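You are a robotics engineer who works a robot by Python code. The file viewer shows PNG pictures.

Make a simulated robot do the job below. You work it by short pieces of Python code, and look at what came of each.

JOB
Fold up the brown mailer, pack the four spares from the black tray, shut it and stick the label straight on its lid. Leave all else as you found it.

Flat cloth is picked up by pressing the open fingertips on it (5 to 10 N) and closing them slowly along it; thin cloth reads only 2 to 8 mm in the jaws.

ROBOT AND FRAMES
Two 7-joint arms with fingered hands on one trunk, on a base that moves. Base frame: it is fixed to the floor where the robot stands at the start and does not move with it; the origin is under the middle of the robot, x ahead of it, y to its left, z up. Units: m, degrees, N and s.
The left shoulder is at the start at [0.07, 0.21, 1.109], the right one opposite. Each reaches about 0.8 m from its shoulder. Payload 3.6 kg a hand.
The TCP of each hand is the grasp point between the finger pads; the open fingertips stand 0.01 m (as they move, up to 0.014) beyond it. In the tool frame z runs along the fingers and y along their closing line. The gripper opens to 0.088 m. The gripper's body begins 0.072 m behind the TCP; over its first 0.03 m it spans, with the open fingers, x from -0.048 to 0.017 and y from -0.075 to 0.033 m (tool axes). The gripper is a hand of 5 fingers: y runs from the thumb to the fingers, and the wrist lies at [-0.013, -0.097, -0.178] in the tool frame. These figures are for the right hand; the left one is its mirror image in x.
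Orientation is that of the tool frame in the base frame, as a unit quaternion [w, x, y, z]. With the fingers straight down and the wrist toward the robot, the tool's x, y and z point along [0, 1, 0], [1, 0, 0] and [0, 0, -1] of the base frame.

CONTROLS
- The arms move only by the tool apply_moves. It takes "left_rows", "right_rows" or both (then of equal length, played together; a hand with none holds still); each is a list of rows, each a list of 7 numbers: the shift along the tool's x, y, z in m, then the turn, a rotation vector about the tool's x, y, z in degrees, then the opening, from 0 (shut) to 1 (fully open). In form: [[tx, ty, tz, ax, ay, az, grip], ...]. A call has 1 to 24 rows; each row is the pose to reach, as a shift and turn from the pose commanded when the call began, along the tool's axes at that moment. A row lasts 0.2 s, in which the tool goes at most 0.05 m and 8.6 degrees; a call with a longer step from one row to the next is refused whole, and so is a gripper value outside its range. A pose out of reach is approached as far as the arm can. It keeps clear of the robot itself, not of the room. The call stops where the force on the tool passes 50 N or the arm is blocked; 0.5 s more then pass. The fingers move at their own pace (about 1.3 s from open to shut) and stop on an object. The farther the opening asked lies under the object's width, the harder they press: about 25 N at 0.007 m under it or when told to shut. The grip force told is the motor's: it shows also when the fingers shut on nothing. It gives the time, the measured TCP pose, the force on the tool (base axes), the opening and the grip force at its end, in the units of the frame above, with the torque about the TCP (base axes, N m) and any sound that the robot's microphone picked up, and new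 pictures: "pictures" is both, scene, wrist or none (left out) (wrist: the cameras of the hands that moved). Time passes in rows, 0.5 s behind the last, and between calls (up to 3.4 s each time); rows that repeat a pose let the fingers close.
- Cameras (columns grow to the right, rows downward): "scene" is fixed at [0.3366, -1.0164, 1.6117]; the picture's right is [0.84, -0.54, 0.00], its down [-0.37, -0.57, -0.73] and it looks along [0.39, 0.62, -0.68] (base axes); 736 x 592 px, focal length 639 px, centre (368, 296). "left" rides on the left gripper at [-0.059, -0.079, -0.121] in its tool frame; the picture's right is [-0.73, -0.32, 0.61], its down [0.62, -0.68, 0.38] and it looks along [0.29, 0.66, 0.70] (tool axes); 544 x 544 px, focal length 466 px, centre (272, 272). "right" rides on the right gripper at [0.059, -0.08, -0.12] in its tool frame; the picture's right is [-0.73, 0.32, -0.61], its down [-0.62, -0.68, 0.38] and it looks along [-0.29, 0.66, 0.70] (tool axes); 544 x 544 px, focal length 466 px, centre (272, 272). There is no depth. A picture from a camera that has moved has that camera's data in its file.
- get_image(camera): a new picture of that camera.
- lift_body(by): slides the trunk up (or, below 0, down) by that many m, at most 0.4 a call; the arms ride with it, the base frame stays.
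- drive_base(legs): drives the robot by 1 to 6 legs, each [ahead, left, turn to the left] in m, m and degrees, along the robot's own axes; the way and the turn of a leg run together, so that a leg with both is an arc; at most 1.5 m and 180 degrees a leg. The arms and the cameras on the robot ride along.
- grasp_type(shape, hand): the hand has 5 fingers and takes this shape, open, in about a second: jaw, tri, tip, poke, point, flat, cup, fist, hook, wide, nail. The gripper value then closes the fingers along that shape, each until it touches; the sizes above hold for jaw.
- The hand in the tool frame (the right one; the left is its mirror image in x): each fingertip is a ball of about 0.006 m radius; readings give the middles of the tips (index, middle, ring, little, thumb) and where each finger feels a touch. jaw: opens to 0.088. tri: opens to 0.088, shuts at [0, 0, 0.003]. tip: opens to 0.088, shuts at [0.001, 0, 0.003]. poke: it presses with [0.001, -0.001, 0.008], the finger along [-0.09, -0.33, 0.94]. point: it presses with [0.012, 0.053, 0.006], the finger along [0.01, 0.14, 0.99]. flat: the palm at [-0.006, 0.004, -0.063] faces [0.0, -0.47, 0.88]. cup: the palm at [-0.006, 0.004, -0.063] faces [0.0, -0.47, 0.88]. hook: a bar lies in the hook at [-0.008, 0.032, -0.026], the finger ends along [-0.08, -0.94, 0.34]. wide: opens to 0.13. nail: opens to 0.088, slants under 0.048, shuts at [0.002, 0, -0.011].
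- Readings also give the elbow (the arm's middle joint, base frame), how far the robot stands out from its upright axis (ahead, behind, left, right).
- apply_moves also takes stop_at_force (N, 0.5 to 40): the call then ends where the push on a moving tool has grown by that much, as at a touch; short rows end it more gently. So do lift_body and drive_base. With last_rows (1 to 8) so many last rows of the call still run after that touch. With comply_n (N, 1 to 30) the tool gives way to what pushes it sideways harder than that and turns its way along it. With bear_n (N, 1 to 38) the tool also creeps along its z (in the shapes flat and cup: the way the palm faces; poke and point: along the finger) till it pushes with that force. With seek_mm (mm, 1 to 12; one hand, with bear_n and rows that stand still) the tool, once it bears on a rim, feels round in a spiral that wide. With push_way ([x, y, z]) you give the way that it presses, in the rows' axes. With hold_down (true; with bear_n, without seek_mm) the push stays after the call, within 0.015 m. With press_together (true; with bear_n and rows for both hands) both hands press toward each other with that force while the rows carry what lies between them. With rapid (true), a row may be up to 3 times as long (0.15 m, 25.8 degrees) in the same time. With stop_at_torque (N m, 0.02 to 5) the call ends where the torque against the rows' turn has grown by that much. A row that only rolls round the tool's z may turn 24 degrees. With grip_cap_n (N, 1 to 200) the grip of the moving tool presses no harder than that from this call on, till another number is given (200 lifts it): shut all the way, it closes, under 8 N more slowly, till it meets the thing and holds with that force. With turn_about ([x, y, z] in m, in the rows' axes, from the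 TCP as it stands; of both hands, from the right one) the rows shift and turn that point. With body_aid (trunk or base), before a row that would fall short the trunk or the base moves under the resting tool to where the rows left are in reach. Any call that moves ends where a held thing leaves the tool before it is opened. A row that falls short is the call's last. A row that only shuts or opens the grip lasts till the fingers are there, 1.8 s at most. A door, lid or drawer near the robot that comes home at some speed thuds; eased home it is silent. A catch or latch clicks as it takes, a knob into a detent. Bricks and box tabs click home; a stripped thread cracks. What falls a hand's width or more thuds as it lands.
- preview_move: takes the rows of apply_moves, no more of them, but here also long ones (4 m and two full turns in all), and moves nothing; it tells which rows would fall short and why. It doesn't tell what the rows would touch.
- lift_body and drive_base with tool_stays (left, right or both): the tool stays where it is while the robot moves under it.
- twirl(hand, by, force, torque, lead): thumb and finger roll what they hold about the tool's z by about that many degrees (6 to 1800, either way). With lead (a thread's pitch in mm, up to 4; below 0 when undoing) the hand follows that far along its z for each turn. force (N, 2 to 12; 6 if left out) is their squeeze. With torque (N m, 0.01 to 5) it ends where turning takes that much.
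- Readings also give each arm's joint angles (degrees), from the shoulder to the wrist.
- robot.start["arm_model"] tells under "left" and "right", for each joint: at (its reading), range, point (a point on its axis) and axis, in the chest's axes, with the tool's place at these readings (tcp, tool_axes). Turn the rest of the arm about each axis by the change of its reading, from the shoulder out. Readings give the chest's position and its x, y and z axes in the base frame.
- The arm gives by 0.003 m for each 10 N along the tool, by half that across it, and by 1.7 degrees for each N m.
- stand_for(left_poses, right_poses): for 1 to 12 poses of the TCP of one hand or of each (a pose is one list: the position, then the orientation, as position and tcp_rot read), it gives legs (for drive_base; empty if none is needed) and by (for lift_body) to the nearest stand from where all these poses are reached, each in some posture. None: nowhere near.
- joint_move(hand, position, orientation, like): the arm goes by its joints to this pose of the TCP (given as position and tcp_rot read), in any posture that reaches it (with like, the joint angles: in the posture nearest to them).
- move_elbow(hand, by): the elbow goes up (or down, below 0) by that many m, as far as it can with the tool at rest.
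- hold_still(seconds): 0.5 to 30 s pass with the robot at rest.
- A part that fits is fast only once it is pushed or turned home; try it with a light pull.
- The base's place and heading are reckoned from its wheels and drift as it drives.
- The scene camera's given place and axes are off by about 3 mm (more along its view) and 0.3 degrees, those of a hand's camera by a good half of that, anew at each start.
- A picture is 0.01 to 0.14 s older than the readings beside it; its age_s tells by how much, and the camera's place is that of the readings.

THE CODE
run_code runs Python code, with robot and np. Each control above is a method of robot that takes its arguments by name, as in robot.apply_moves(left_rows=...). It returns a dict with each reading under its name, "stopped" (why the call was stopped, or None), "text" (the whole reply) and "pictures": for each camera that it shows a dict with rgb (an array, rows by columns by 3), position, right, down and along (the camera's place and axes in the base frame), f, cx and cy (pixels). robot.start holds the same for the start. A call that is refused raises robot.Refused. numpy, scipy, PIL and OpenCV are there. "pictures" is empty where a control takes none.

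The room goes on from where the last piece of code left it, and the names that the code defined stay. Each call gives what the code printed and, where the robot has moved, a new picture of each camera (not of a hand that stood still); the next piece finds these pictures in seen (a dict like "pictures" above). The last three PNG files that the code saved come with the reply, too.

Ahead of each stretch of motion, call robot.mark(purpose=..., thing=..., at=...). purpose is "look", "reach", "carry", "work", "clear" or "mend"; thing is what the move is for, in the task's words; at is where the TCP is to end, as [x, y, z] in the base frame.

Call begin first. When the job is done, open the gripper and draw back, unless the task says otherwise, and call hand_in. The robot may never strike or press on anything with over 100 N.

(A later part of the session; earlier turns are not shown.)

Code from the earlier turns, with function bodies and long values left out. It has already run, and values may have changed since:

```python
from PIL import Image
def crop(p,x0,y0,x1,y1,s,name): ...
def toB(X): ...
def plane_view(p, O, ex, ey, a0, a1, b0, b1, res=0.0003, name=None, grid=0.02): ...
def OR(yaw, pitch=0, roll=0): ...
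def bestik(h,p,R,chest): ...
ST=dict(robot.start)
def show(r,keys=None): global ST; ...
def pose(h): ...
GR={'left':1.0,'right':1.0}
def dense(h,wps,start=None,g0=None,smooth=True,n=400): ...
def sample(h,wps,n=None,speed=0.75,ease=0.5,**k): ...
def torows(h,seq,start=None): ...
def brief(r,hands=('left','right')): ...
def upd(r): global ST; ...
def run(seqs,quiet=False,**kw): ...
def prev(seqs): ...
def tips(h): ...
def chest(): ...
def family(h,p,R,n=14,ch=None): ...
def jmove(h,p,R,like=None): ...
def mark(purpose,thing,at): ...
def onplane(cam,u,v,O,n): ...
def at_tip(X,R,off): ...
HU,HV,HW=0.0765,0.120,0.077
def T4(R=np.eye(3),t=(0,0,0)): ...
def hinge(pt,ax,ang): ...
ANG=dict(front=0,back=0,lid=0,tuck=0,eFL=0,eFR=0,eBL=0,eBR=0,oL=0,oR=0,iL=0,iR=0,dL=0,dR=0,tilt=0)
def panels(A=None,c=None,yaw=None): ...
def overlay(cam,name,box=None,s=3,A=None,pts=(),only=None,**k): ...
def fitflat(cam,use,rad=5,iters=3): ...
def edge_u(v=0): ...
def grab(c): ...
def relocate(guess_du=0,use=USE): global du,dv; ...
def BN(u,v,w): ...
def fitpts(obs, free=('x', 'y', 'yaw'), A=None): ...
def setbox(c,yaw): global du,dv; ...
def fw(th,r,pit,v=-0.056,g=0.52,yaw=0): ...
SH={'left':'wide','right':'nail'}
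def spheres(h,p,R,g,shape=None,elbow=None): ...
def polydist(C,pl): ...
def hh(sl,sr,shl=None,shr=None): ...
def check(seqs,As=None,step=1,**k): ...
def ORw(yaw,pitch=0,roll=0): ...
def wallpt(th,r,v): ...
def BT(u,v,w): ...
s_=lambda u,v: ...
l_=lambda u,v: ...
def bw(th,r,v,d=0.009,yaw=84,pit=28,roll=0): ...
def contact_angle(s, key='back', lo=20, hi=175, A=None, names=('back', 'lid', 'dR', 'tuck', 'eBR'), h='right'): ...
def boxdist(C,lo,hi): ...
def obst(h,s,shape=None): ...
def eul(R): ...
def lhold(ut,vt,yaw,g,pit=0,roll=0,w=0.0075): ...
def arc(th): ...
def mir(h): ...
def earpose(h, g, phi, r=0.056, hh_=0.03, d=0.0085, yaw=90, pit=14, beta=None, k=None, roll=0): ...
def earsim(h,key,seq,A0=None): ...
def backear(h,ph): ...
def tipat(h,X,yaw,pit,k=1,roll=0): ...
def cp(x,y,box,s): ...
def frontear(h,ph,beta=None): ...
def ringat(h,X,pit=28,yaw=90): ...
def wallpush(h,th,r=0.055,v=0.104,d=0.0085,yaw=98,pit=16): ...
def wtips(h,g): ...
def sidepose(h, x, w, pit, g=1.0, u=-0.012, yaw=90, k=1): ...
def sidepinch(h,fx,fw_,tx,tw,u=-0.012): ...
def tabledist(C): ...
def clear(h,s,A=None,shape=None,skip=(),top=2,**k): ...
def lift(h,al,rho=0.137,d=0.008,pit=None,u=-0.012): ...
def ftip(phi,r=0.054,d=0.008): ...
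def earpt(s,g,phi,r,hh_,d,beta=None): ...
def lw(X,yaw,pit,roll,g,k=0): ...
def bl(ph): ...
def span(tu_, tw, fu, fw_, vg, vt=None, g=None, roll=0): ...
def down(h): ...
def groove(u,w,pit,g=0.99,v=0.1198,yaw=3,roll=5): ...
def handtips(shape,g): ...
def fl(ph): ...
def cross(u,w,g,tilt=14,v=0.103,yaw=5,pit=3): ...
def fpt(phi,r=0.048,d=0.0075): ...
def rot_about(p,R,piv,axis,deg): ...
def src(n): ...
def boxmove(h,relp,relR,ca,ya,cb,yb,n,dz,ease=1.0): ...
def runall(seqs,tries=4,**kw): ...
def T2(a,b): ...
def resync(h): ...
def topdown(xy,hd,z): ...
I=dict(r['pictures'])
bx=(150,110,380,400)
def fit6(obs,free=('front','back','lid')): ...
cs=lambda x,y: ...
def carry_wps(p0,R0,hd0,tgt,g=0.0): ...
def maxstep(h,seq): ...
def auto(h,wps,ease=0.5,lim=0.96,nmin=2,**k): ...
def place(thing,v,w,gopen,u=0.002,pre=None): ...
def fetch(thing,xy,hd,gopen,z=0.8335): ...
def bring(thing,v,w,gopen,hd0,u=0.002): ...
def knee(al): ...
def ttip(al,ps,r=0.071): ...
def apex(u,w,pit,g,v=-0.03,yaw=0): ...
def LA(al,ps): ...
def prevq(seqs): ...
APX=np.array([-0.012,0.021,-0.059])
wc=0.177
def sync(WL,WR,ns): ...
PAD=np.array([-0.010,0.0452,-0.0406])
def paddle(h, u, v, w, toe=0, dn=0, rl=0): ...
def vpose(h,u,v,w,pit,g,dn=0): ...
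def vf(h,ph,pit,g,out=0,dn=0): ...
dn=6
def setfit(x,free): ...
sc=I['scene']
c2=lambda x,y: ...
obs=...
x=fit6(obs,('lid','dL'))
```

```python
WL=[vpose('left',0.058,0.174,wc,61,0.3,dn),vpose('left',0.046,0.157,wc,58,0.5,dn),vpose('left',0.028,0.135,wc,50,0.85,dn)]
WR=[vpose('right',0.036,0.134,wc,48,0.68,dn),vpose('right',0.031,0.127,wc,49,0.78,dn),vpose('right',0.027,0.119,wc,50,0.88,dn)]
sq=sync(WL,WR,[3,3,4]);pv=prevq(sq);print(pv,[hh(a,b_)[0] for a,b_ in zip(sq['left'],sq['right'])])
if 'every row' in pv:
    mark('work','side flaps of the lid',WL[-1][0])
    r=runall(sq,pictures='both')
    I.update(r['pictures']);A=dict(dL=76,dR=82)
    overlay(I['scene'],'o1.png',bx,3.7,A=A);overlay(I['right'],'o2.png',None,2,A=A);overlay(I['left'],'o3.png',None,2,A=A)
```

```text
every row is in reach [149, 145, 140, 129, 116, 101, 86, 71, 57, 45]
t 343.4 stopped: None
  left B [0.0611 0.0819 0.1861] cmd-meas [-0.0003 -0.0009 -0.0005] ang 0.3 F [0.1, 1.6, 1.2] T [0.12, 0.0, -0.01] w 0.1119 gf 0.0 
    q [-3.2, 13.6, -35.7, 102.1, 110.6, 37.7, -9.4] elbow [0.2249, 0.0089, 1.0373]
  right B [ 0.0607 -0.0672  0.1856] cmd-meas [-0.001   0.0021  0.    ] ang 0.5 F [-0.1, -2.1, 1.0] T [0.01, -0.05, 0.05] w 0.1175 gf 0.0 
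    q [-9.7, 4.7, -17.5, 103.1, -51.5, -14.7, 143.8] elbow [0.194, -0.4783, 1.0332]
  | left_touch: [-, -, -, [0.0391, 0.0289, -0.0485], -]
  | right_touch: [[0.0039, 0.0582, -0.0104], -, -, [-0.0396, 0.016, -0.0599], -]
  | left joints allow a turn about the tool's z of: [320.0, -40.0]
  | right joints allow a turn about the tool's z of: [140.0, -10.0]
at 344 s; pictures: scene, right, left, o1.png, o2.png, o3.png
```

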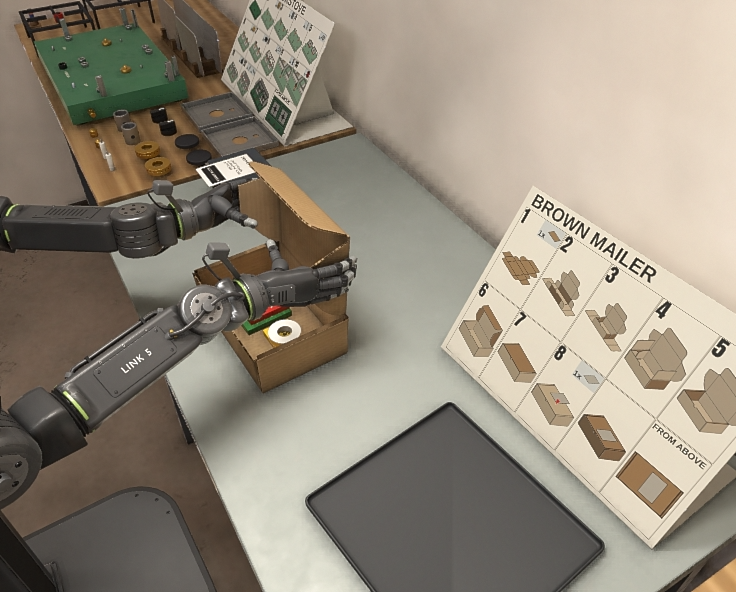

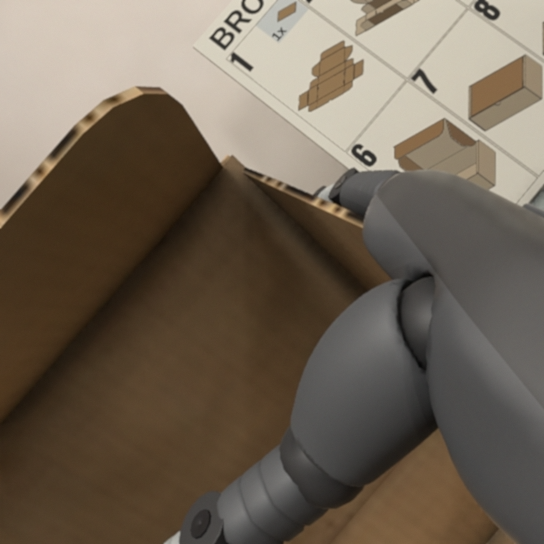

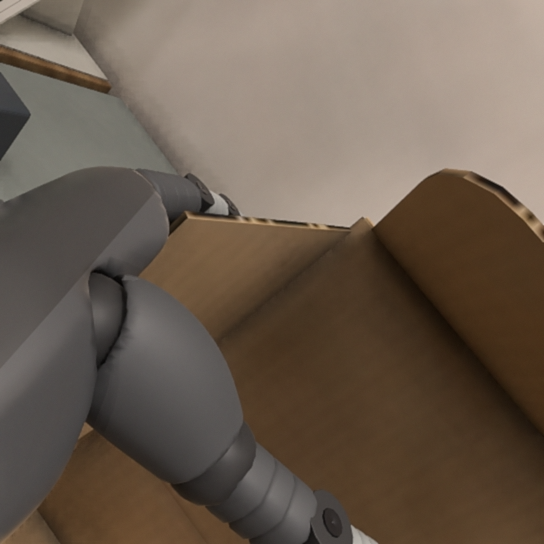

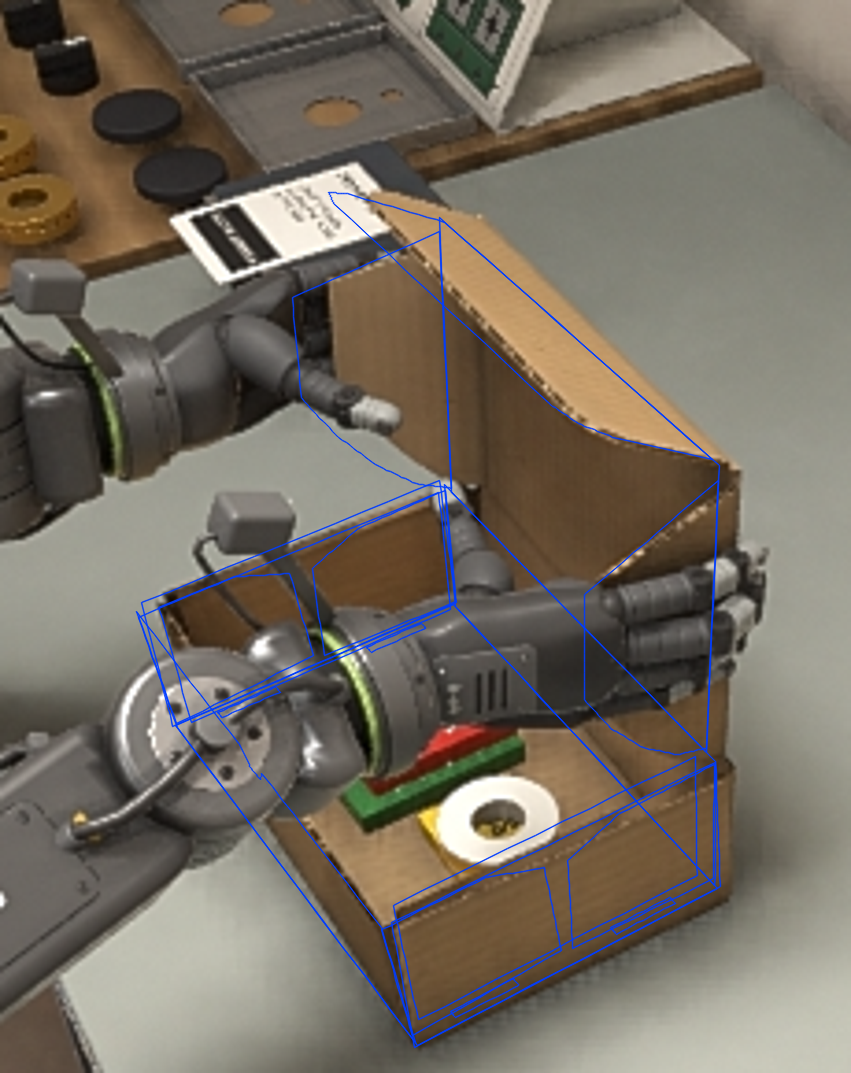

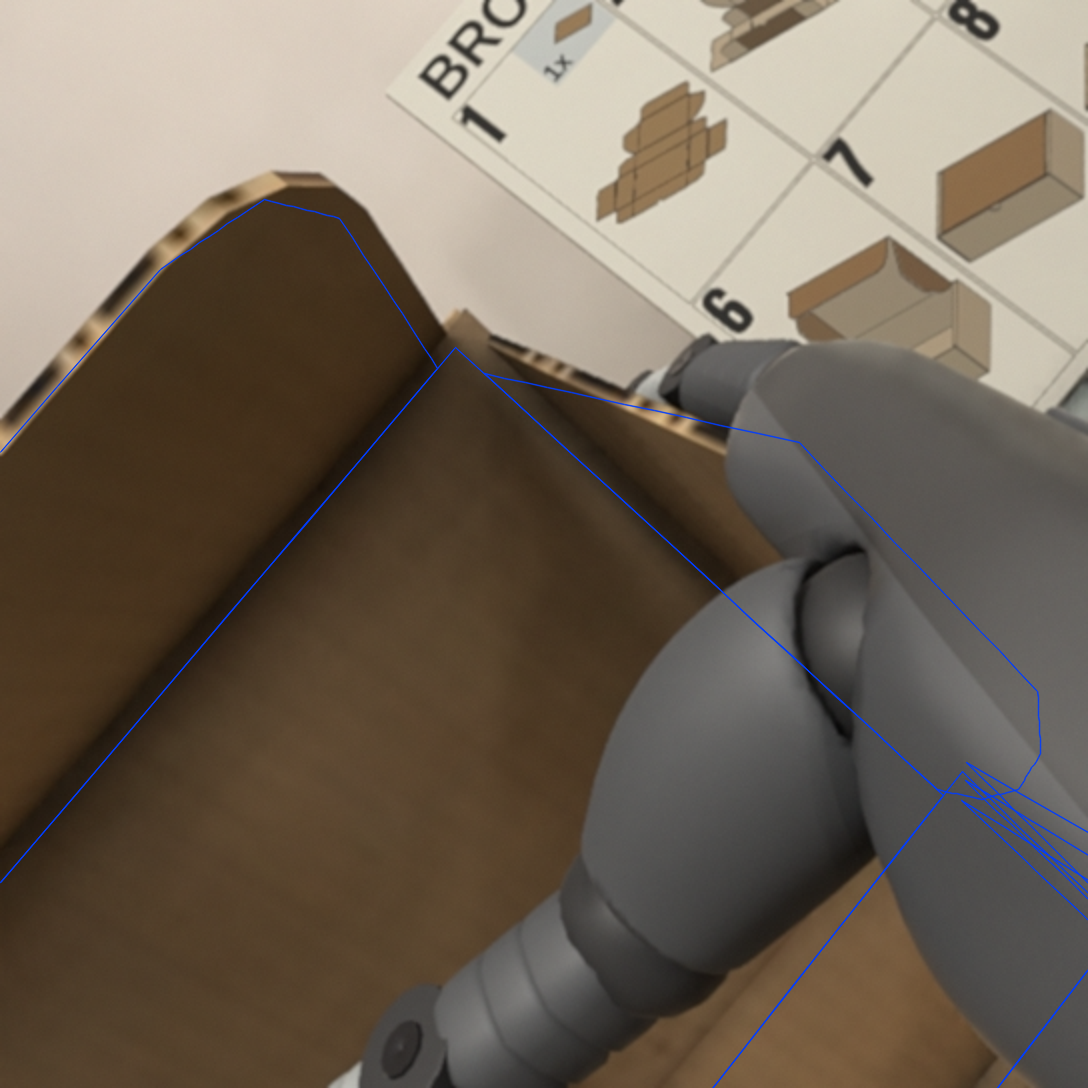

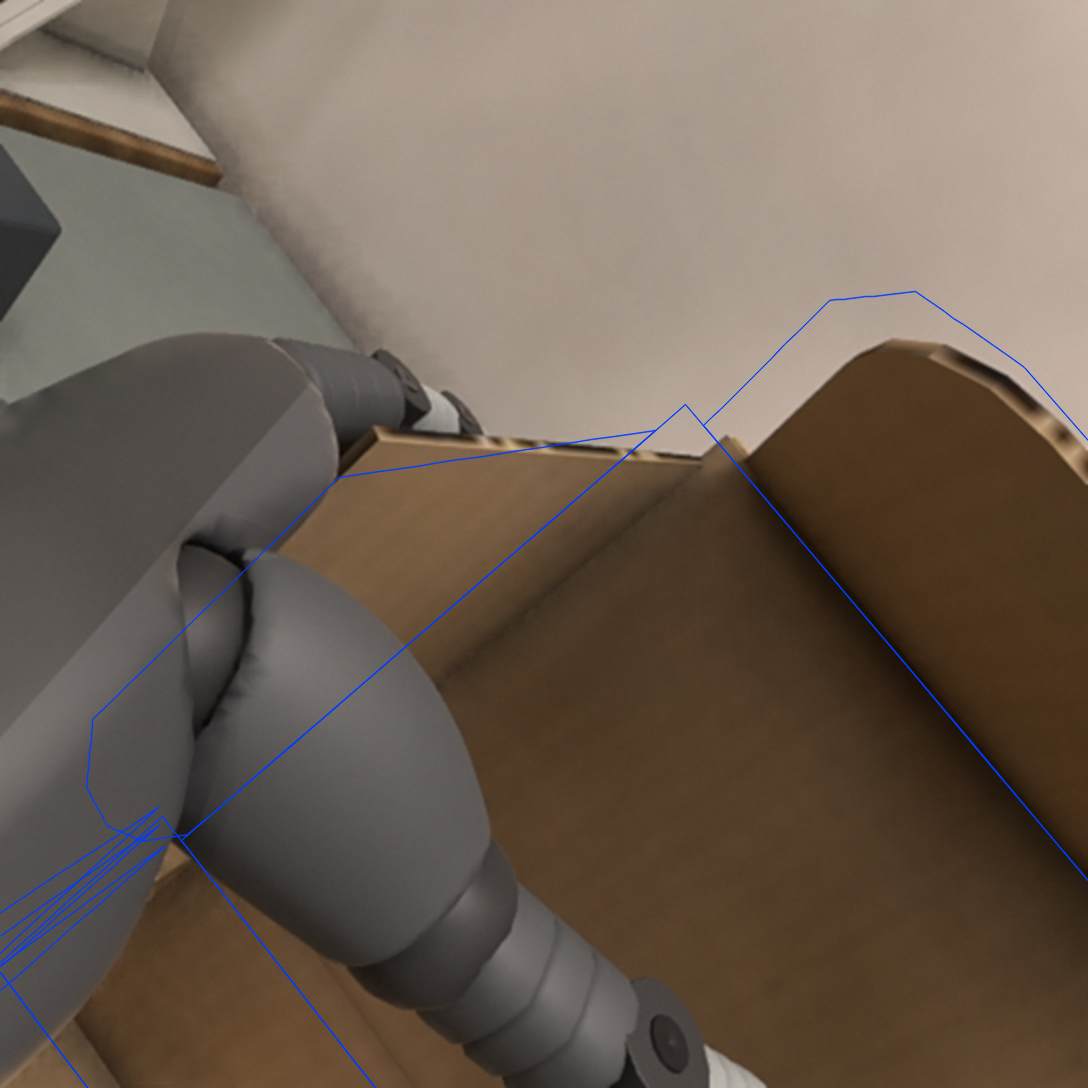

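```python
WL=[vpose('left',0.036,0.160,wc,47,0.95,dn),vpose('left',0.015,0.195,wc,42,1.0,dn),vpose('left',-0.03,0.203,wc,38,1.0,dn+2)]
WR=[vpose('right',0.030,0.150,wc,47,0.95,dn),vpose('right',0.008,0.188,wc,42,1.0,dn),vpose('right',-0.04,0.198,wc,38,1.0,dn+2)]
sq=sync(WL,WR,[3,2,3]);pv=prevq(sq);print(pv)
if 'every row' in pv:
    mark('clear','side flaps of the lid',WR[-1][0])
    r=runall(sq,pictures='none')
    if not r['stopped']:
        for h in ('left','right'):
            r=robot.grasp_type(shape='flat',hand=h);upd(r);SH[h]='flat';GR[h]=1.0
        for c_ in ('scene','left','right'): I[c_]=grab(c_)
        A=dict(dL=35,dR=45)
        overlay(I['scene'],'o1.png',bx,3.7,A=A);overlay(I['right'],'o2.png',None,2,A=A);overlay(I['left'],'o3.png',None,2,A=A)
        print(ST['left_fingertips'],ST['right_fingertips'],ST['t'])
```

```text
every row is in reach
t 345.8 stopped: None
  left B [-0.0078  0.1439  0.1869] cmd-meas [-0.0009 -0.0004 -0.0008] ang 0.6 F [0.6, 0.8, -0.8] T [0.0, 0.02, 0.02] w 0.1292 gf 0.1 
    q [-16.2, 32.6, -30.1, 115.9, 114.5, 25.8, -1.0] elbow [0.1655, 0.1111, 1.0762]
  right B [-0.019  -0.1392  0.1869] cmd-meas [ 0.0002  0.0006 -0.0008] ang 0.4 F [0.4, -0.4, 1.1] T [0.01, -0.01, 0.0] w 0.1296 gf 0.0 
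    q [-22.0, 28.1, -12.8, 113.9, -34.6, -4.6, 147.4] elbow [0.1397, -0.6018, 1.0746]
  | left joints allow a turn about the tool's z of: [290.0, -40.0]
  | right joints allow a turn about the tool's z of: [190.0, -360.0]
[[-0.0098, 0.0812, -0.0207], [0.0085, 0.0889, -0.0162], [0.0284, 0.0822, -0.0199], [0.0461, 0.0641, -0.0294], [-0.0341, 0.0471, -0.0389]] [[0.0097, 0.0814, -0.0196], [-0.0091, 0.0884, -0.0143], [-0.0272, 0.0804, -0.0177], [-0.0452, 0.0635, -0.0292], [0.0447, 0.0429, -0.0389]] 347.6
at 348 s; pictures: scene, right, left, o1.png, o2.png, o3.png
```

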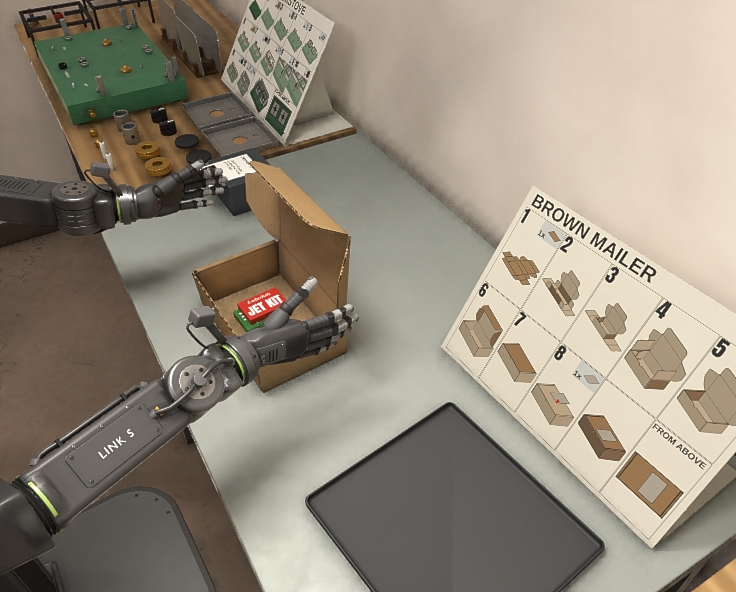

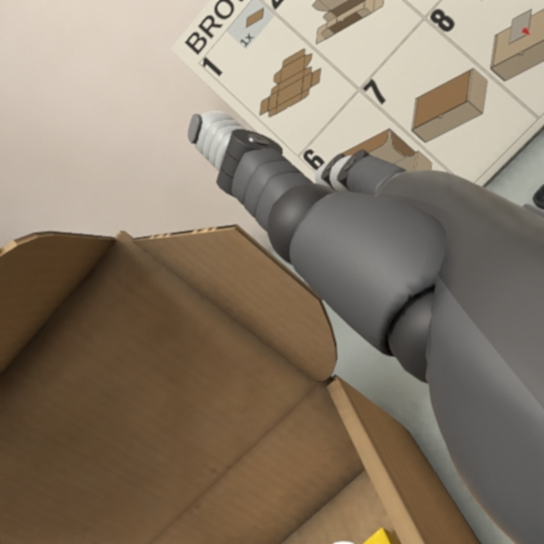

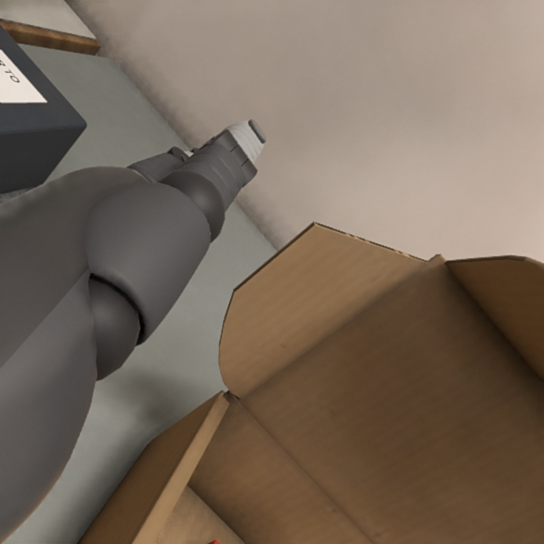

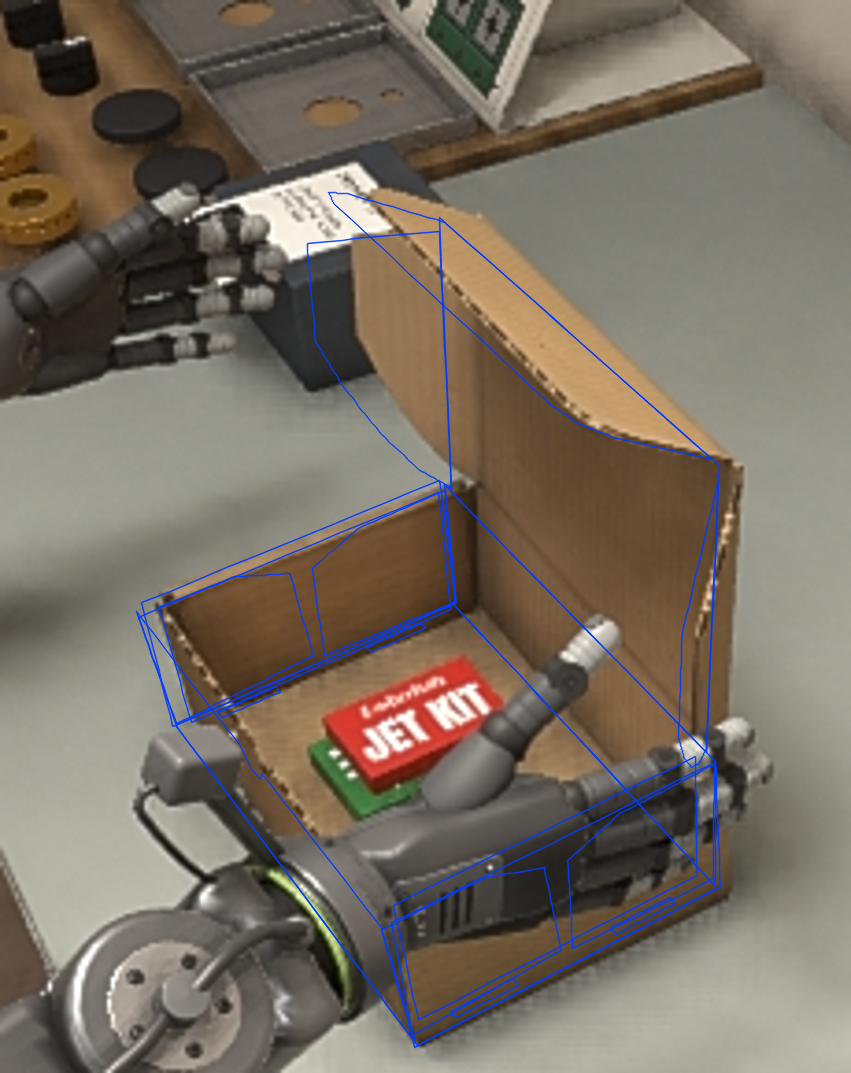

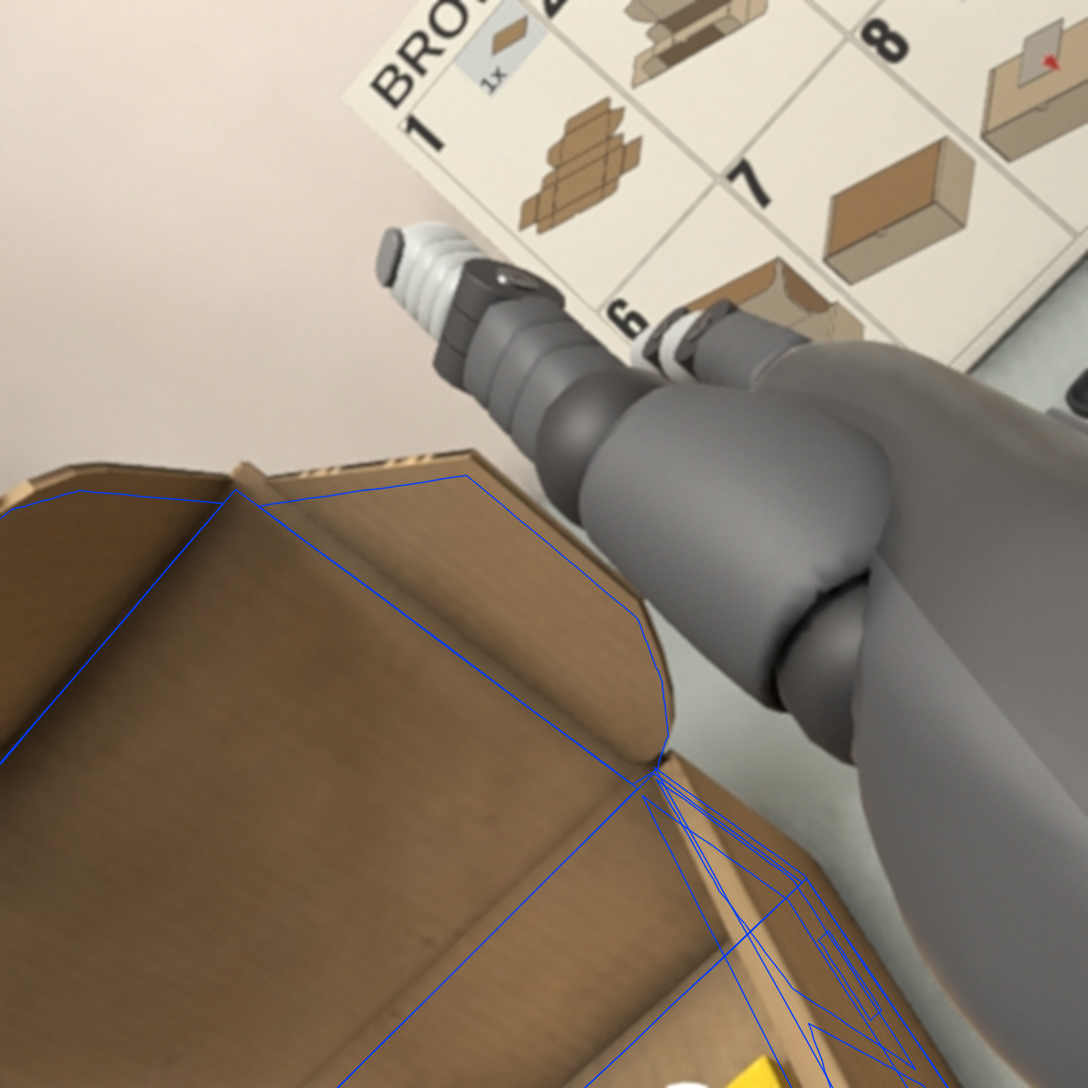

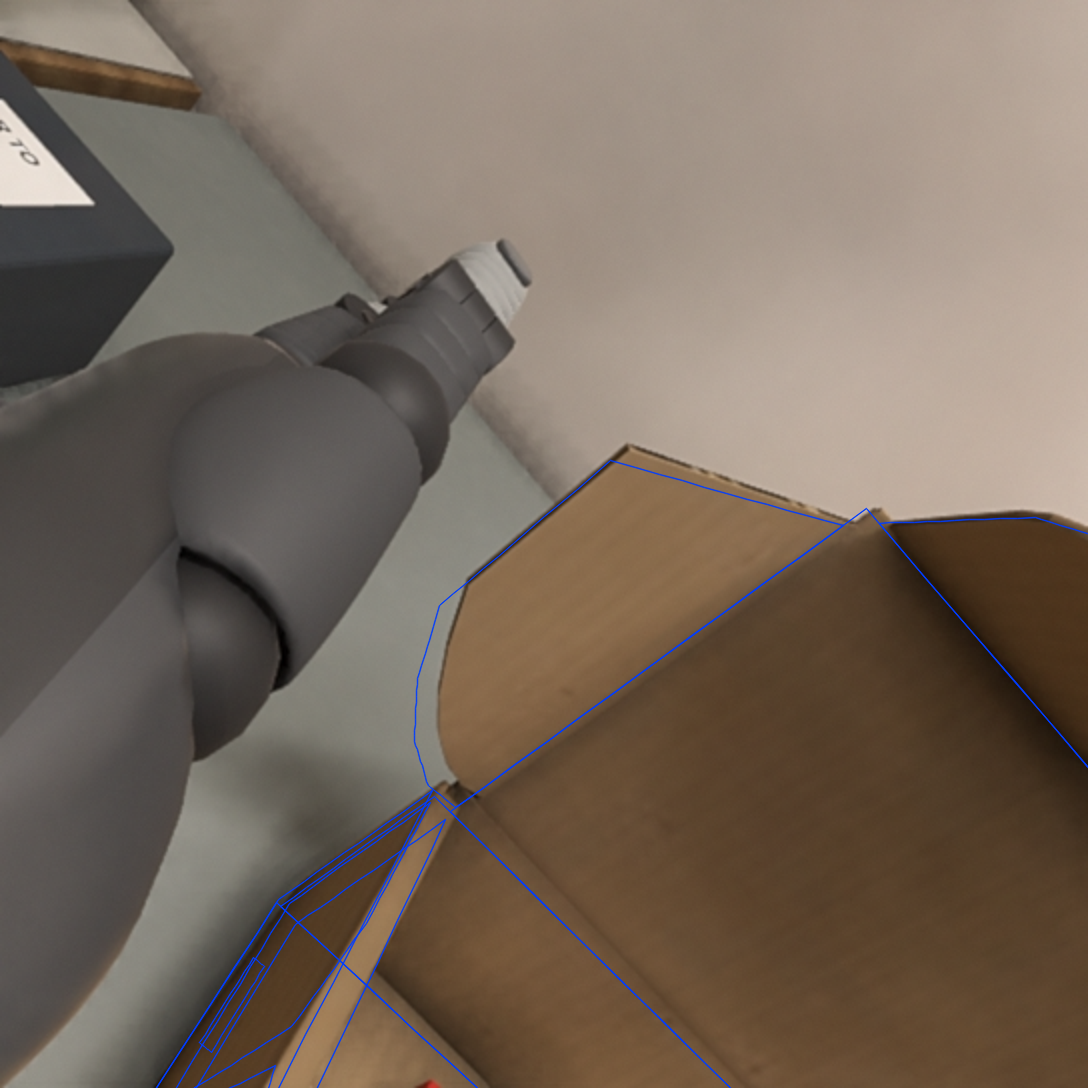

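```python
sc=I['scene'];Lc=I['left'];Rc_=I['right']
obs=[(sc,'oR',0,*cs(420,1046)),(sc,'oR',3,*cs(730,895)),(sc,'front',6,*cs(160,602)),(sc,'oL',2,*cs(466,480)),(sc,'lid',1,*cs(738,467)),(sc,'lid',2,*cs(478,216)),
(Lc,'dL',5,314.5,223),(Lc,'lid',2,439,256),(Lc,'oL',2,222,392),(Rc_,'dR',5,235,226),(Rc_,'lid',1,122,233),(Rc_,'oR',2,335,377)]
A,c,yaw=fitpts(obs,('x','y','yaw','back','lid','dL','dR'))
setbox(c,yaw);ANG.update(A);al0=180-ANG['back']-ANG['lid'];HL=np.array([HU+HW*np.cos(np.radians(ANG['back'])),HW*np.sin(np.radians(ANG['back']))]);print(al0,HL)
overlay(sc,'o1.png',bx,3.7);overlay(Rc_,'o2.png',None,2);overlay(Lc,'o3.png',None,2)
def padstate(al,s,f,toe,dn,rl,h='right',sq=0.0):
    # corner contact at distance s on the lid, f beyond the finger roots
    global PAD
    PAD=np.array([-0.010,0.026+0.8*f-0.0048,-0.065+0.6*f+0.0064])
    a=np.radians(al);u,w=HL+s*np.array([-np.cos(a),np.sin(a)]);sg=-1 if h=='right' else 1
    A=LA(al,60);Pn=panels(A);c1_,c2_=(Pn['lid'][0],Pn['lid'][1]) if h=='right' else (Pn['lid'][3],Pn['lid'][2])
    line=c1_+(c2_-c1_)*np.linspace(0,1,80)[:,None]
    for v in np.arange(0.15,0.09,-0.0005):
        st=paddle(h,u,v,w,toe,dn,rl);C,r_,nm=spheres(h,*st);d=np.linalg.norm(C[:,None]-line[None],axis=-1).min(1)-r_
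        if d.min()<0: break
    who=nm[d.argmin()];st=paddle(h,u,v-sq,w,toe,dn,rl);C,r_,nm=spheres(h,*st);key='dR' if h=='right' else 'dL'
    for ph in np.arange(130,40,-1.):
        d=polydist(C,panels({**A,key:ph})[key])-r_
        if d.min()<-0.0005: break
    return round(v,4),who,ph,nm[d.argmin()],clear(h,st,{**A,key:ph},skip=(key,'lid'),top=2)
for f,toe,dn_,rl in ((0.05,0,8,0),(0.05,0,8,20),(0.04,0,8,20),(0.04,0,8,28),(0.035,4,8,20),(0.03,6,8,15),(0.03,0,0,0)):
    print(f,toe,dn_,rl)
    for al,s in ((96,0.095),(70,0.095),(58,0.10),(46,0.108)): print('   ',al,padstate(al,s,f,toe,dn_,rl))
```

```text
{'x': np.float64(0.6112), 'y': np.float64(-0.2775), 'yaw': np.float64(1.4792), 'back': np.float64(88.1221), 'lid': np.float64(-4.0875), 'dL': np.float64(31.9292), 'dR': np.float64(45.0078)} res [-0.6  0.1 -0.3 -0.8 -1.8  1.  -1.8 -0.1  0.4  0.2 -2.5 -0.3  0.6 -0.3 -1.9 -1.8  4.2  0.8  1.3  0.8  3.8  0.8 -2.9  0.1]
95.96537223007695 [0.079 0.077]
0.05 0 8 0
    96 (np.float64(0.115), 'f3', np.float64(130.0), 'f3', [(12, 'tuck', 'th'), (50, 'oR', 'f3')])
    70 (np.float64(0.114), 'th', np.float64(130.0), 'th', [(3, 'tuck', 'th'), (45, 'iR', 'f3')])
    58 (np.float64(0.1185), 'th', np.float64(90.0), 'f3', [(-2, 'tuck', 'th'), (40, 'oR', 'f3')])
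    46 (np.float64(0.1125), 'f0', np.float64(130.0), 'f0', [(-4, 'tuck', 'th'), (33, 'iR', 'f3')])
0.05 0 8 20
    96 (np.float64(0.127), 'f3', np.float64(130.0), 'f3', [(34, 'tuck', 'th'), (52, 'oR', 'f3')])
    70 (np.float64(0.1175), 'f2', np.float64(130.0), 'f2', [(15, 'tuck', 'th'), (46, 'iR', 'f3')])
    58 (np.float64(0.1165), 'f2', np.float64(130.0), 'f2', [(-1, 'tuck', 'th'), (42, 'iR', 'f3')])
    46 (np.float64(0.117), 'f2', np.float64(130.0), 'f2', [(0, 'tuck', 'th'), (35, 'iR', 'f3')])
0.04 0 8 20
    96 (np.float64(0.1275), 'f3', np.float64(130.0), 'f3', [(32, 'tuck', 'th'), (53, 'oR', 'f3')])
    70 (np.float64(0.122), 'f3', np.float64(130.0), 'f3', [(18, 'tuck', 'th'), (45, 'iR', 'f3')])
    58 (np.float64(0.116), 'f2', np.float64(130.0), 'f3', [(-1, 'tuck', 'th'), (41, 'iR', 'f3')])
    46 (np.float64(0.1175), 'f2', np.float64(130.0), 'f2', [(-4, 'tuck', 'th'), (33, 'iR', 'f3')])
0.04 0 8 28
    96 (np.float64(0.1315), 'f3', np.float64(130.0), 'f3', [(41, 'tuck', 'th'), (54, 'oR', 'f3')])
    70 (np.float64(0.129), 'f3', np.float64(130.0), 'f3', [(24, 'tuck', 'th'), (47, 'iR', 'f3')])
    58 (np.float64(0.1185), 'f2', np.float64(130.0), 'f3', [(1, 'tuck', 'th'), (43, 'iR', 'f3')])
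    46 (np.float64(0.12), 'f2', np.float64(130.0), 'f2', [(-1, 'tuck', 'th'), (35, 'iR', 'f3')])
0.035 4 8 20
    96 (np.float64(0.1255), 'f3', np.float64(130.0), 'f3', [(30, 'tuck', 'th'), (53, 'oR', 'f3')])
    70 (np.float64(0.128), 'f3', np.float64(130.0), 'f3', [(25, 'tuck', 'th'), (45, 'iR', 'f3')])
    58 (np.float64(0.119), 'f2', np.float64(130.0), 'f3', [(5, 'tuck', 'th'), (40, 'iR', 'f3')])
    46 (np.float64(0.119), 'f2', np.float64(130.0), 'f2', [(-2, 'tuck', 'th'), (33, 'iR', 'f3')])
0.03 6 8 15
    96 (np.float64(0.1245), 'f3', np.float64(130.0), 'f3', [(25, 'tuck', 'th'), (52, 'oR', 'f3')])
    70 (np.float64(0.1255), 'f3', np.float64(130.0), 'f3', [(22, 'tuck', 'th'), (43, 'iR', 'f3')])
    58 (np.float64(0.1225), 'f3', np.float64(130.0), 'f3', [(9, 'tuck', 'th'), (39, 'iR', 'f3')])
    46 (np.float64(0.1185), 'f2', np.float64(130.0), 'f2', [(-2, 'tuck', 'th'), (32, 'iR', 'f3')])
0.03 0 0 0
    96 (np.float64(0.116), 'th', np.float64(130.0), 'th', [(8, 'tuck', 'th'), (40, 'oR', 'wrist')])
    70 (np.float64(0.119), 'th', np.float64(130.0), 'th', [(10, 'tuck', 'th'), (44, 'oR', 'f3')])
    58 (np.float64(0.1215), 'th', np.float64(130.0), 'th', [(5, 'tuck', 'th'), (40, 'oR', 'f3')])
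    46 (np.float64(0.1245), 'th', np.float64(87.0), 'palm', [(-5, 'tuck', 'th'), (33, 'oR', 'f3')])
at 348 s; pictures: o1.png, o2.png, o3.png
```

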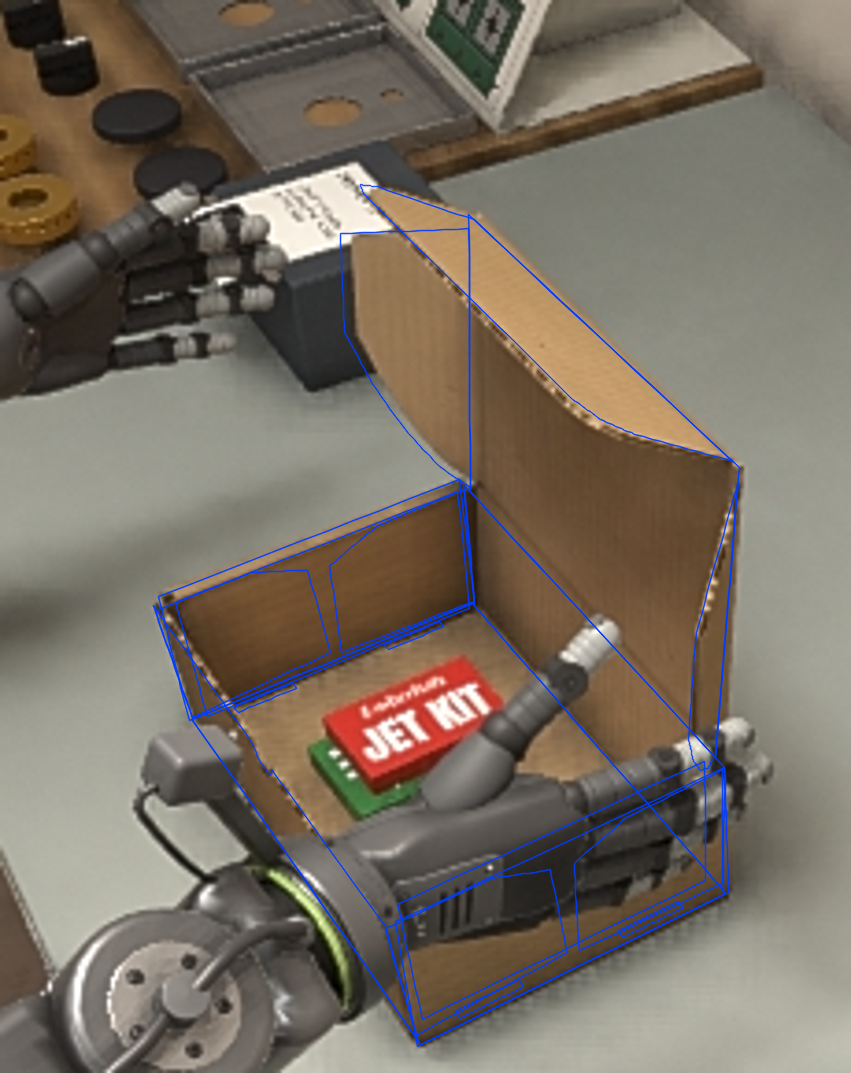

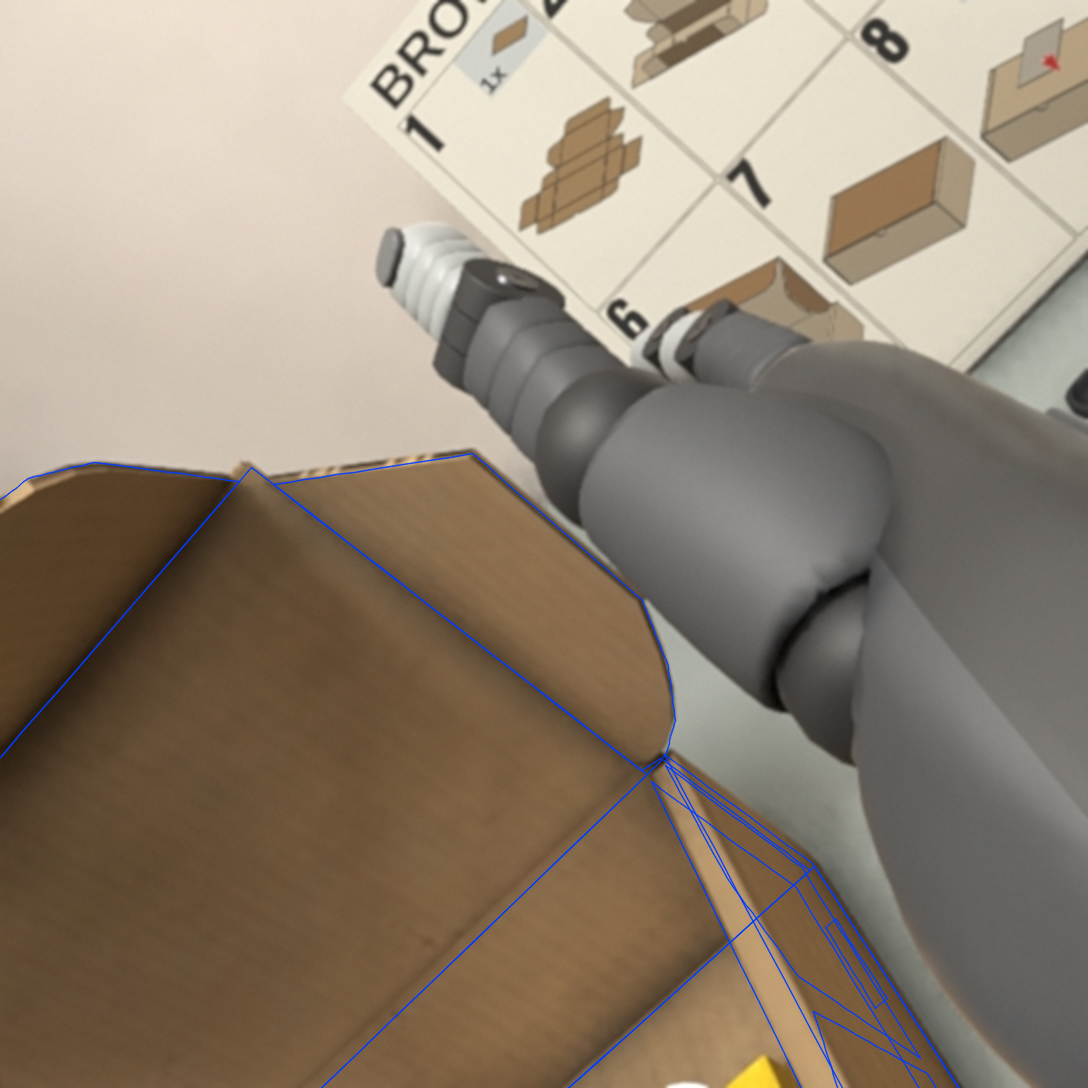

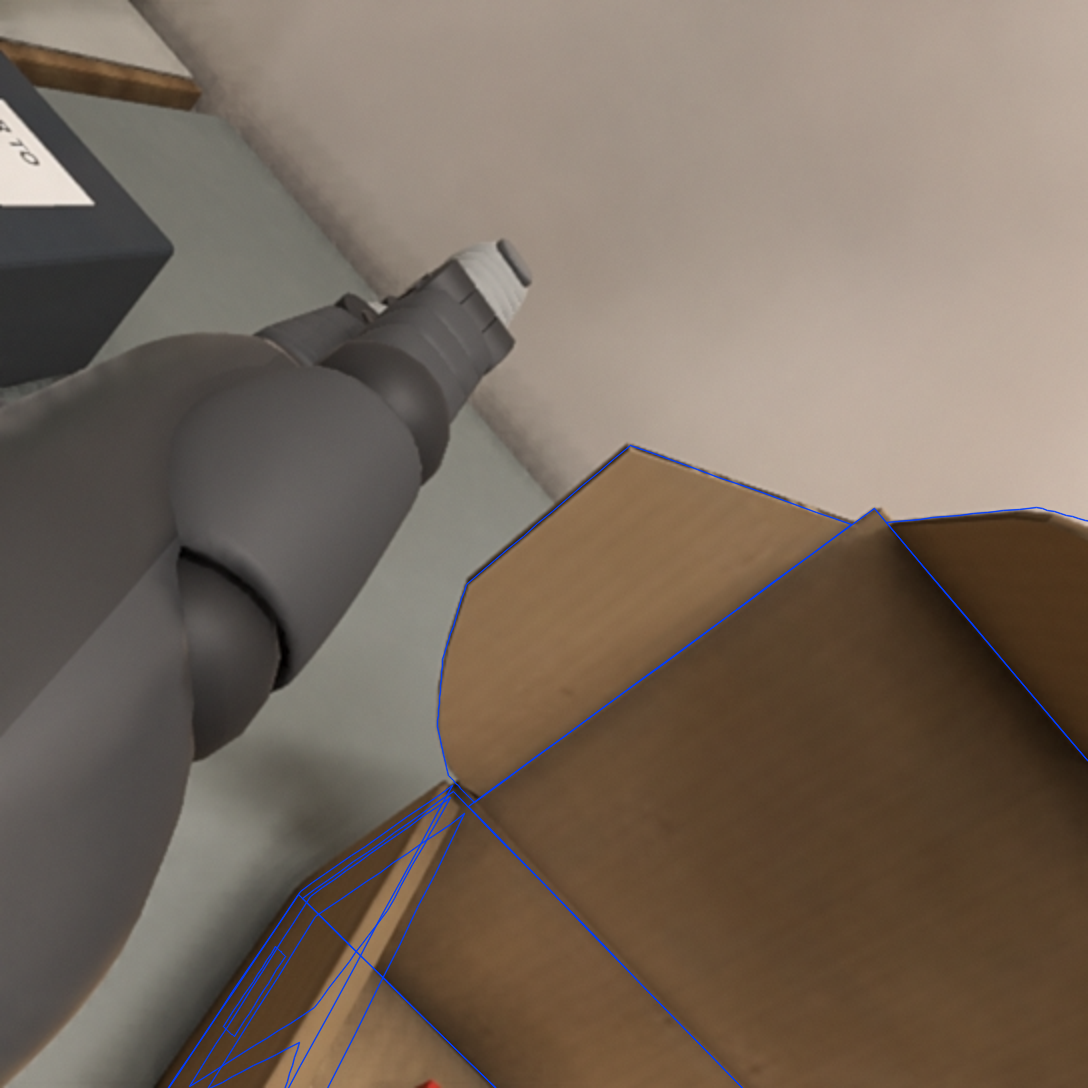

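```python
def padstate(al,s,f,toe,dn,rl,h='right',sq=0.0):
    global PAD
    PAD=np.array([-0.010,0.026+0.8*f-0.0048,-0.065+0.6*f+0.0064])
    a=np.radians(al);u,w=HL+s*np.array([-np.cos(a),np.sin(a)])
    A=LA(al,60);Pn=panels(A);c1_,c2_=(Pn['lid'][0],Pn['lid'][1]) if h=='right' else (Pn['lid'][3],Pn['lid'][2])
    line=c1_+(c2_-c1_)*np.linspace(0,1,80)[:,None]
    for v in np.arange(0.15,0.09,-0.0005):
        st=paddle(h,u,v,w,toe,dn,rl);C,r_,nm=spheres(h,*st);d=np.linalg.norm(C[:,None]-line[None],axis=-1).min(1)-r_
        if d.min()<0: break
    who=nm[d.argmin()];st=paddle(h,u,v-sq,w,toe,dn,rl);C,r_,nm=spheres(h,*st);key='dR' if h=='right' else 'dL'
    far=np.linalg.norm(C[:,None]-line[None],axis=-1).min(1)>0.02;nm2=[n for n,k_ in zip(nm,far) if k_]
    for ph in np.arange(130,40,-1.):
        d=polydist(C[far],panels({**A,key:ph})[key])-r_[far]
        if d.min()<0: break
    return round(float(v),4),who,int(ph),nm2[d.argmin()],clear(h,st,{**A,key:ph},skip=(key,'lid'),top=2)
for f,toe,rl,dns in ((0.05,0,0,(6,-5,-10,-15)),(0.05,0,10,(6,-5,-10,-15)),(0.04,0,10,(6,-5,-10,-15)),(0.04,-4,15,(6,-5,-10,-15)),(0.055,-4,12,(10,-2,-8,-15))):
    print(f,toe,rl,dns)
    for (al,s),dn_ in zip(((96,0.09),(70,0.09),(58,0.093),(46,0.10)),dns): print('   ',al,padstate(al,s,f,toe,dn_,rl))
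```

```text
0.05 0 0 (6, -5, -10, -15)
    96 (0.115, 'f3', 103, 'th', [(17, 'tuck', 'th'), (45, 'oR', 'f3')])
    70 (0.1115, 'f0', 114, 'th', [(8, 'tuck', 'th'), (33, 'oR', 'flange')])
    58 (0.1165, 'th', 105, 'th', [(7, 'tuck', 'th'), (23, 'iR', 'palm')])
    46 (0.116, 'th', 93, 'f3', [(1, 'tuck', 'th'), (8, 'oR', 'palm')])
0.05 0 10 (6, -5, -10, -15)
    96 (0.121, 'f3', 97, 'f3', [(26, 'tuck', 'th'), (46, 'oR', 'f3')])
    70 (0.1125, 'f2', 113, 'f3', [(13, 'tuck', 'th'), (32, 'oR', 'flange')])
    58 (0.114, 'f2', 115, 'f3', [(11, 'tuck', 'th'), (23, 'front', 'flange')])
    46 (0.1145, 'f2', 111, 'f3', [(5, 'tuck', 'th'), (9, 'oR', 'palm')])
0.04 0 10 (6, -5, -10, -15)
    96 (0.1215, 'f3', 97, 'th', [(23, 'tuck', 'th'), (46, 'oR', 'f3')])
    70 (0.121, 'f3', 98, 'th', [(20, 'tuck', 'th'), (30, 'oR', 'flange')])
    58 (0.1205, 'f3', 98, 'f3', [(16, 'tuck', 'th'), (19, 'oR', 'flange')])
    46 (0.115, 'f2', 111, 'f3', [(5, 'tuck', 'th'), (10, 'iR', 'palm')])
0.04 -4 15 (6, -5, -10, -15)
    96 (0.1245, 'f3', 100, 'f3', [(28, 'tuck', 'th'), (47, 'oR', 'f3')])
    70 (0.123, 'f3', 100, 'f3', [(23, 'tuck', 'th'), (32, 'oR', 'flange')])
    58 (0.123, 'f3', 101, 'f3', [(19, 'tuck', 'th'), (21, 'front', 'flange')])
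    46 (0.116, 'f2', 117, 'f3', [(6, 'tuck', 'th'), (12, 'iR', 'palm')])
0.055 -4 12 (10, -2, -8, -15)
    96 (0.114, 'f2', 116, 'f3', [(21, 'tuck', 'th'), (47, 'iR', 'f3')])
    70 (0.115, 'f2', 115, 'f3', [(15, 'tuck', 'th'), (40, 'iR', 'f3')])
    58 (0.114, 'f2', 114, 'f3', [(10, 'tuck', 'th'), (28, 'iR', 'palm')])
    46 (0.113, 'f2', 122, 'f3', [(2, 'tuck', 'th'), (11, 'front', 'palm')])
at 348 s; pictures: none, as the robot has not moved
```

```python
f_,toe,rl=0.036,1,7
ST_=((96,0.09,6),(84,0.09,1),(70,0.09,-4),(58,0.093,-9),(46,0.10,-13))
for al,s,dn_ in ST_: print(al,padstate(al,s,f_,toe,dn_,rl),padstate(al,s,f_,toe,dn_,rl,sq=0.004)[2:])
def lidpt(al,s): a=np.radians(al);return HL+s*np.array([-np.cos(a),np.sin(a)])
u0,w0=lidpt(al0,0.09)
WL=[paddle('left',0.095,0.198,w0+0.003,toe,6,rl),paddle('left',0.103,0.170,w0,toe,6,rl),paddle('left',u0,0.117,w0,toe,6,rl)]
WR=[paddle('right',0.088,0.190,w0+0.003,toe,6,rl),paddle('right',0.096,0.162,w0,toe,6,rl),paddle('right',u0,0.117,w0,toe,6,rl)]
sq=sync(WL,WR,[4,2,6]);print([ (clear('left',a,top=1)[0],clear('right',b_,top=1)[0]) for a,b_ in zip(sq['left'][:6],sq['right'][:6])])
full={h:sq[h]+[paddle(h,*np.insert(lidpt(al,s),1,0.114),toe,dn_,rl) for al,s,dn_ in ST_] for h in sq}
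pv=prevq(full);print(pv,maxstep('left',sq['left']),maxstep('right',sq['right']))
if 'every row' in pv:
    mark('work','side flaps of the lid',WR[-1][0])
    r=runall({h:sq[h]+[sq[h][-1]]*2 for h in sq},pictures='both')
    I.update(r['pictures']);A=dict(dL=96,dR=96)
    overlay(I['scene'],'o1.png',bx,3.7,A=A);overlay(I['right'],'o2.png',None,2,A=A);overlay(I['left'],'o3.png',None,2,A=A)
```

```text
96 (0.1175, 'f3', 101, 'th', [(17, 'tuck', 'th'), (47, 'iR', 'f3')]) (109, 'f3', [(14, 'tuck', 'th'), (47, 'iR', 'f3')])
84 (0.1195, 'f3', 100, 'th', [(18, 'tuck', 'th'), (45, 'oR', 'f3')]) (103, 'th', [(15, 'tuck', 'th'), (45, 'iR', 'f3')])
70 (0.118, 'f3', 102, 'th', [(16, 'tuck', 'th'), (32, 'oR', 'flange')]) (109, 'f3', [(14, 'tuck', 'th'), (32, 'oR', 'flange')])
58 (0.1195, 'f3', 99, 'th', [(14, 'tuck', 'th'), (20, 'oR', 'flange')]) (108, 'th', [(11, 'tuck', 'th'), (20, 'oR', 'flange')])
46 (0.117, 'f3', 103, 'f3', [(5, 'tuck', 'th'), (14, 'iR', 'palm')]) (114, 'f3', [(2, 'tuck', 'th'), (14, 'iR', 'palm')])
[((32, 'dL', 'f3'), (32, 'dR', 'f3')), ((26, 'dL', 'f3'), (27, 'dR', 'f3')), ((20, 'dL', 'th'), (21, 'dR', 'th')), ((16, 'dL', 'th'), (16, 'dR', 'th')), ((4, 'dL', 'th'), (2, 'dR', 'th')), ((-9, 'dL', 'th'), (-10, 'dR', 'th'))]
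every row is in reach (np.float64(0.6912523059459705), np.float64(0.23200941414376797)) (np.float64(0.6602548466922366), np.float64(0.21836812733189592))
t 351.0 stopped: None
  left B [0.0727 0.0607 0.1861] cmd-meas [-0.001  -0.0014 -0.0006] ang 0.2 F [-1.1, 1.6, -0.5] T [0.02, 0.02, -0.03] w 0.0001 gf 0.0 
    q [1.3, 15.4, -33.9, 95.9, 109.8, 18.9, 2.9] elbow [0.2468, 0.022, 1.041]
  right B [ 0.0722 -0.0607  0.1856] cmd-meas [-0.0007  0.0014 -0.0001] ang 0.5 F [-0.3, -1.8, -0.5] T [-0.05, -0.03, 0.0] w 0.0 gf 0.0 
    q [-3.4, 13.6, -20.3, 97.1, -31.4, -4.5, 141.5] elbow [0.2267, -0.527, 1.0383]
  | left_mean force: [-0.76, 1.91, 2.56]
  | left_touch: [-, -, -, [0.0423, 0.0248, -0.0556], [-0.0172, 0.0126, -0.0577]]
  | right_mean force: [0.11, -3.52, 0.2]
  | right_touch: [-, -, -, [-0.0458, 0.0581, -0.0276], [0.0145, -0.0023, -0.0592]]
  | left joints allow a turn about the tool's z of: [0.0, 0.0]
  | right joints allow a turn about the tool's z of: [180.0, -90.0]
at 351 s; pictures: scene, right, left, o1.png, o2.png, o3.png
```

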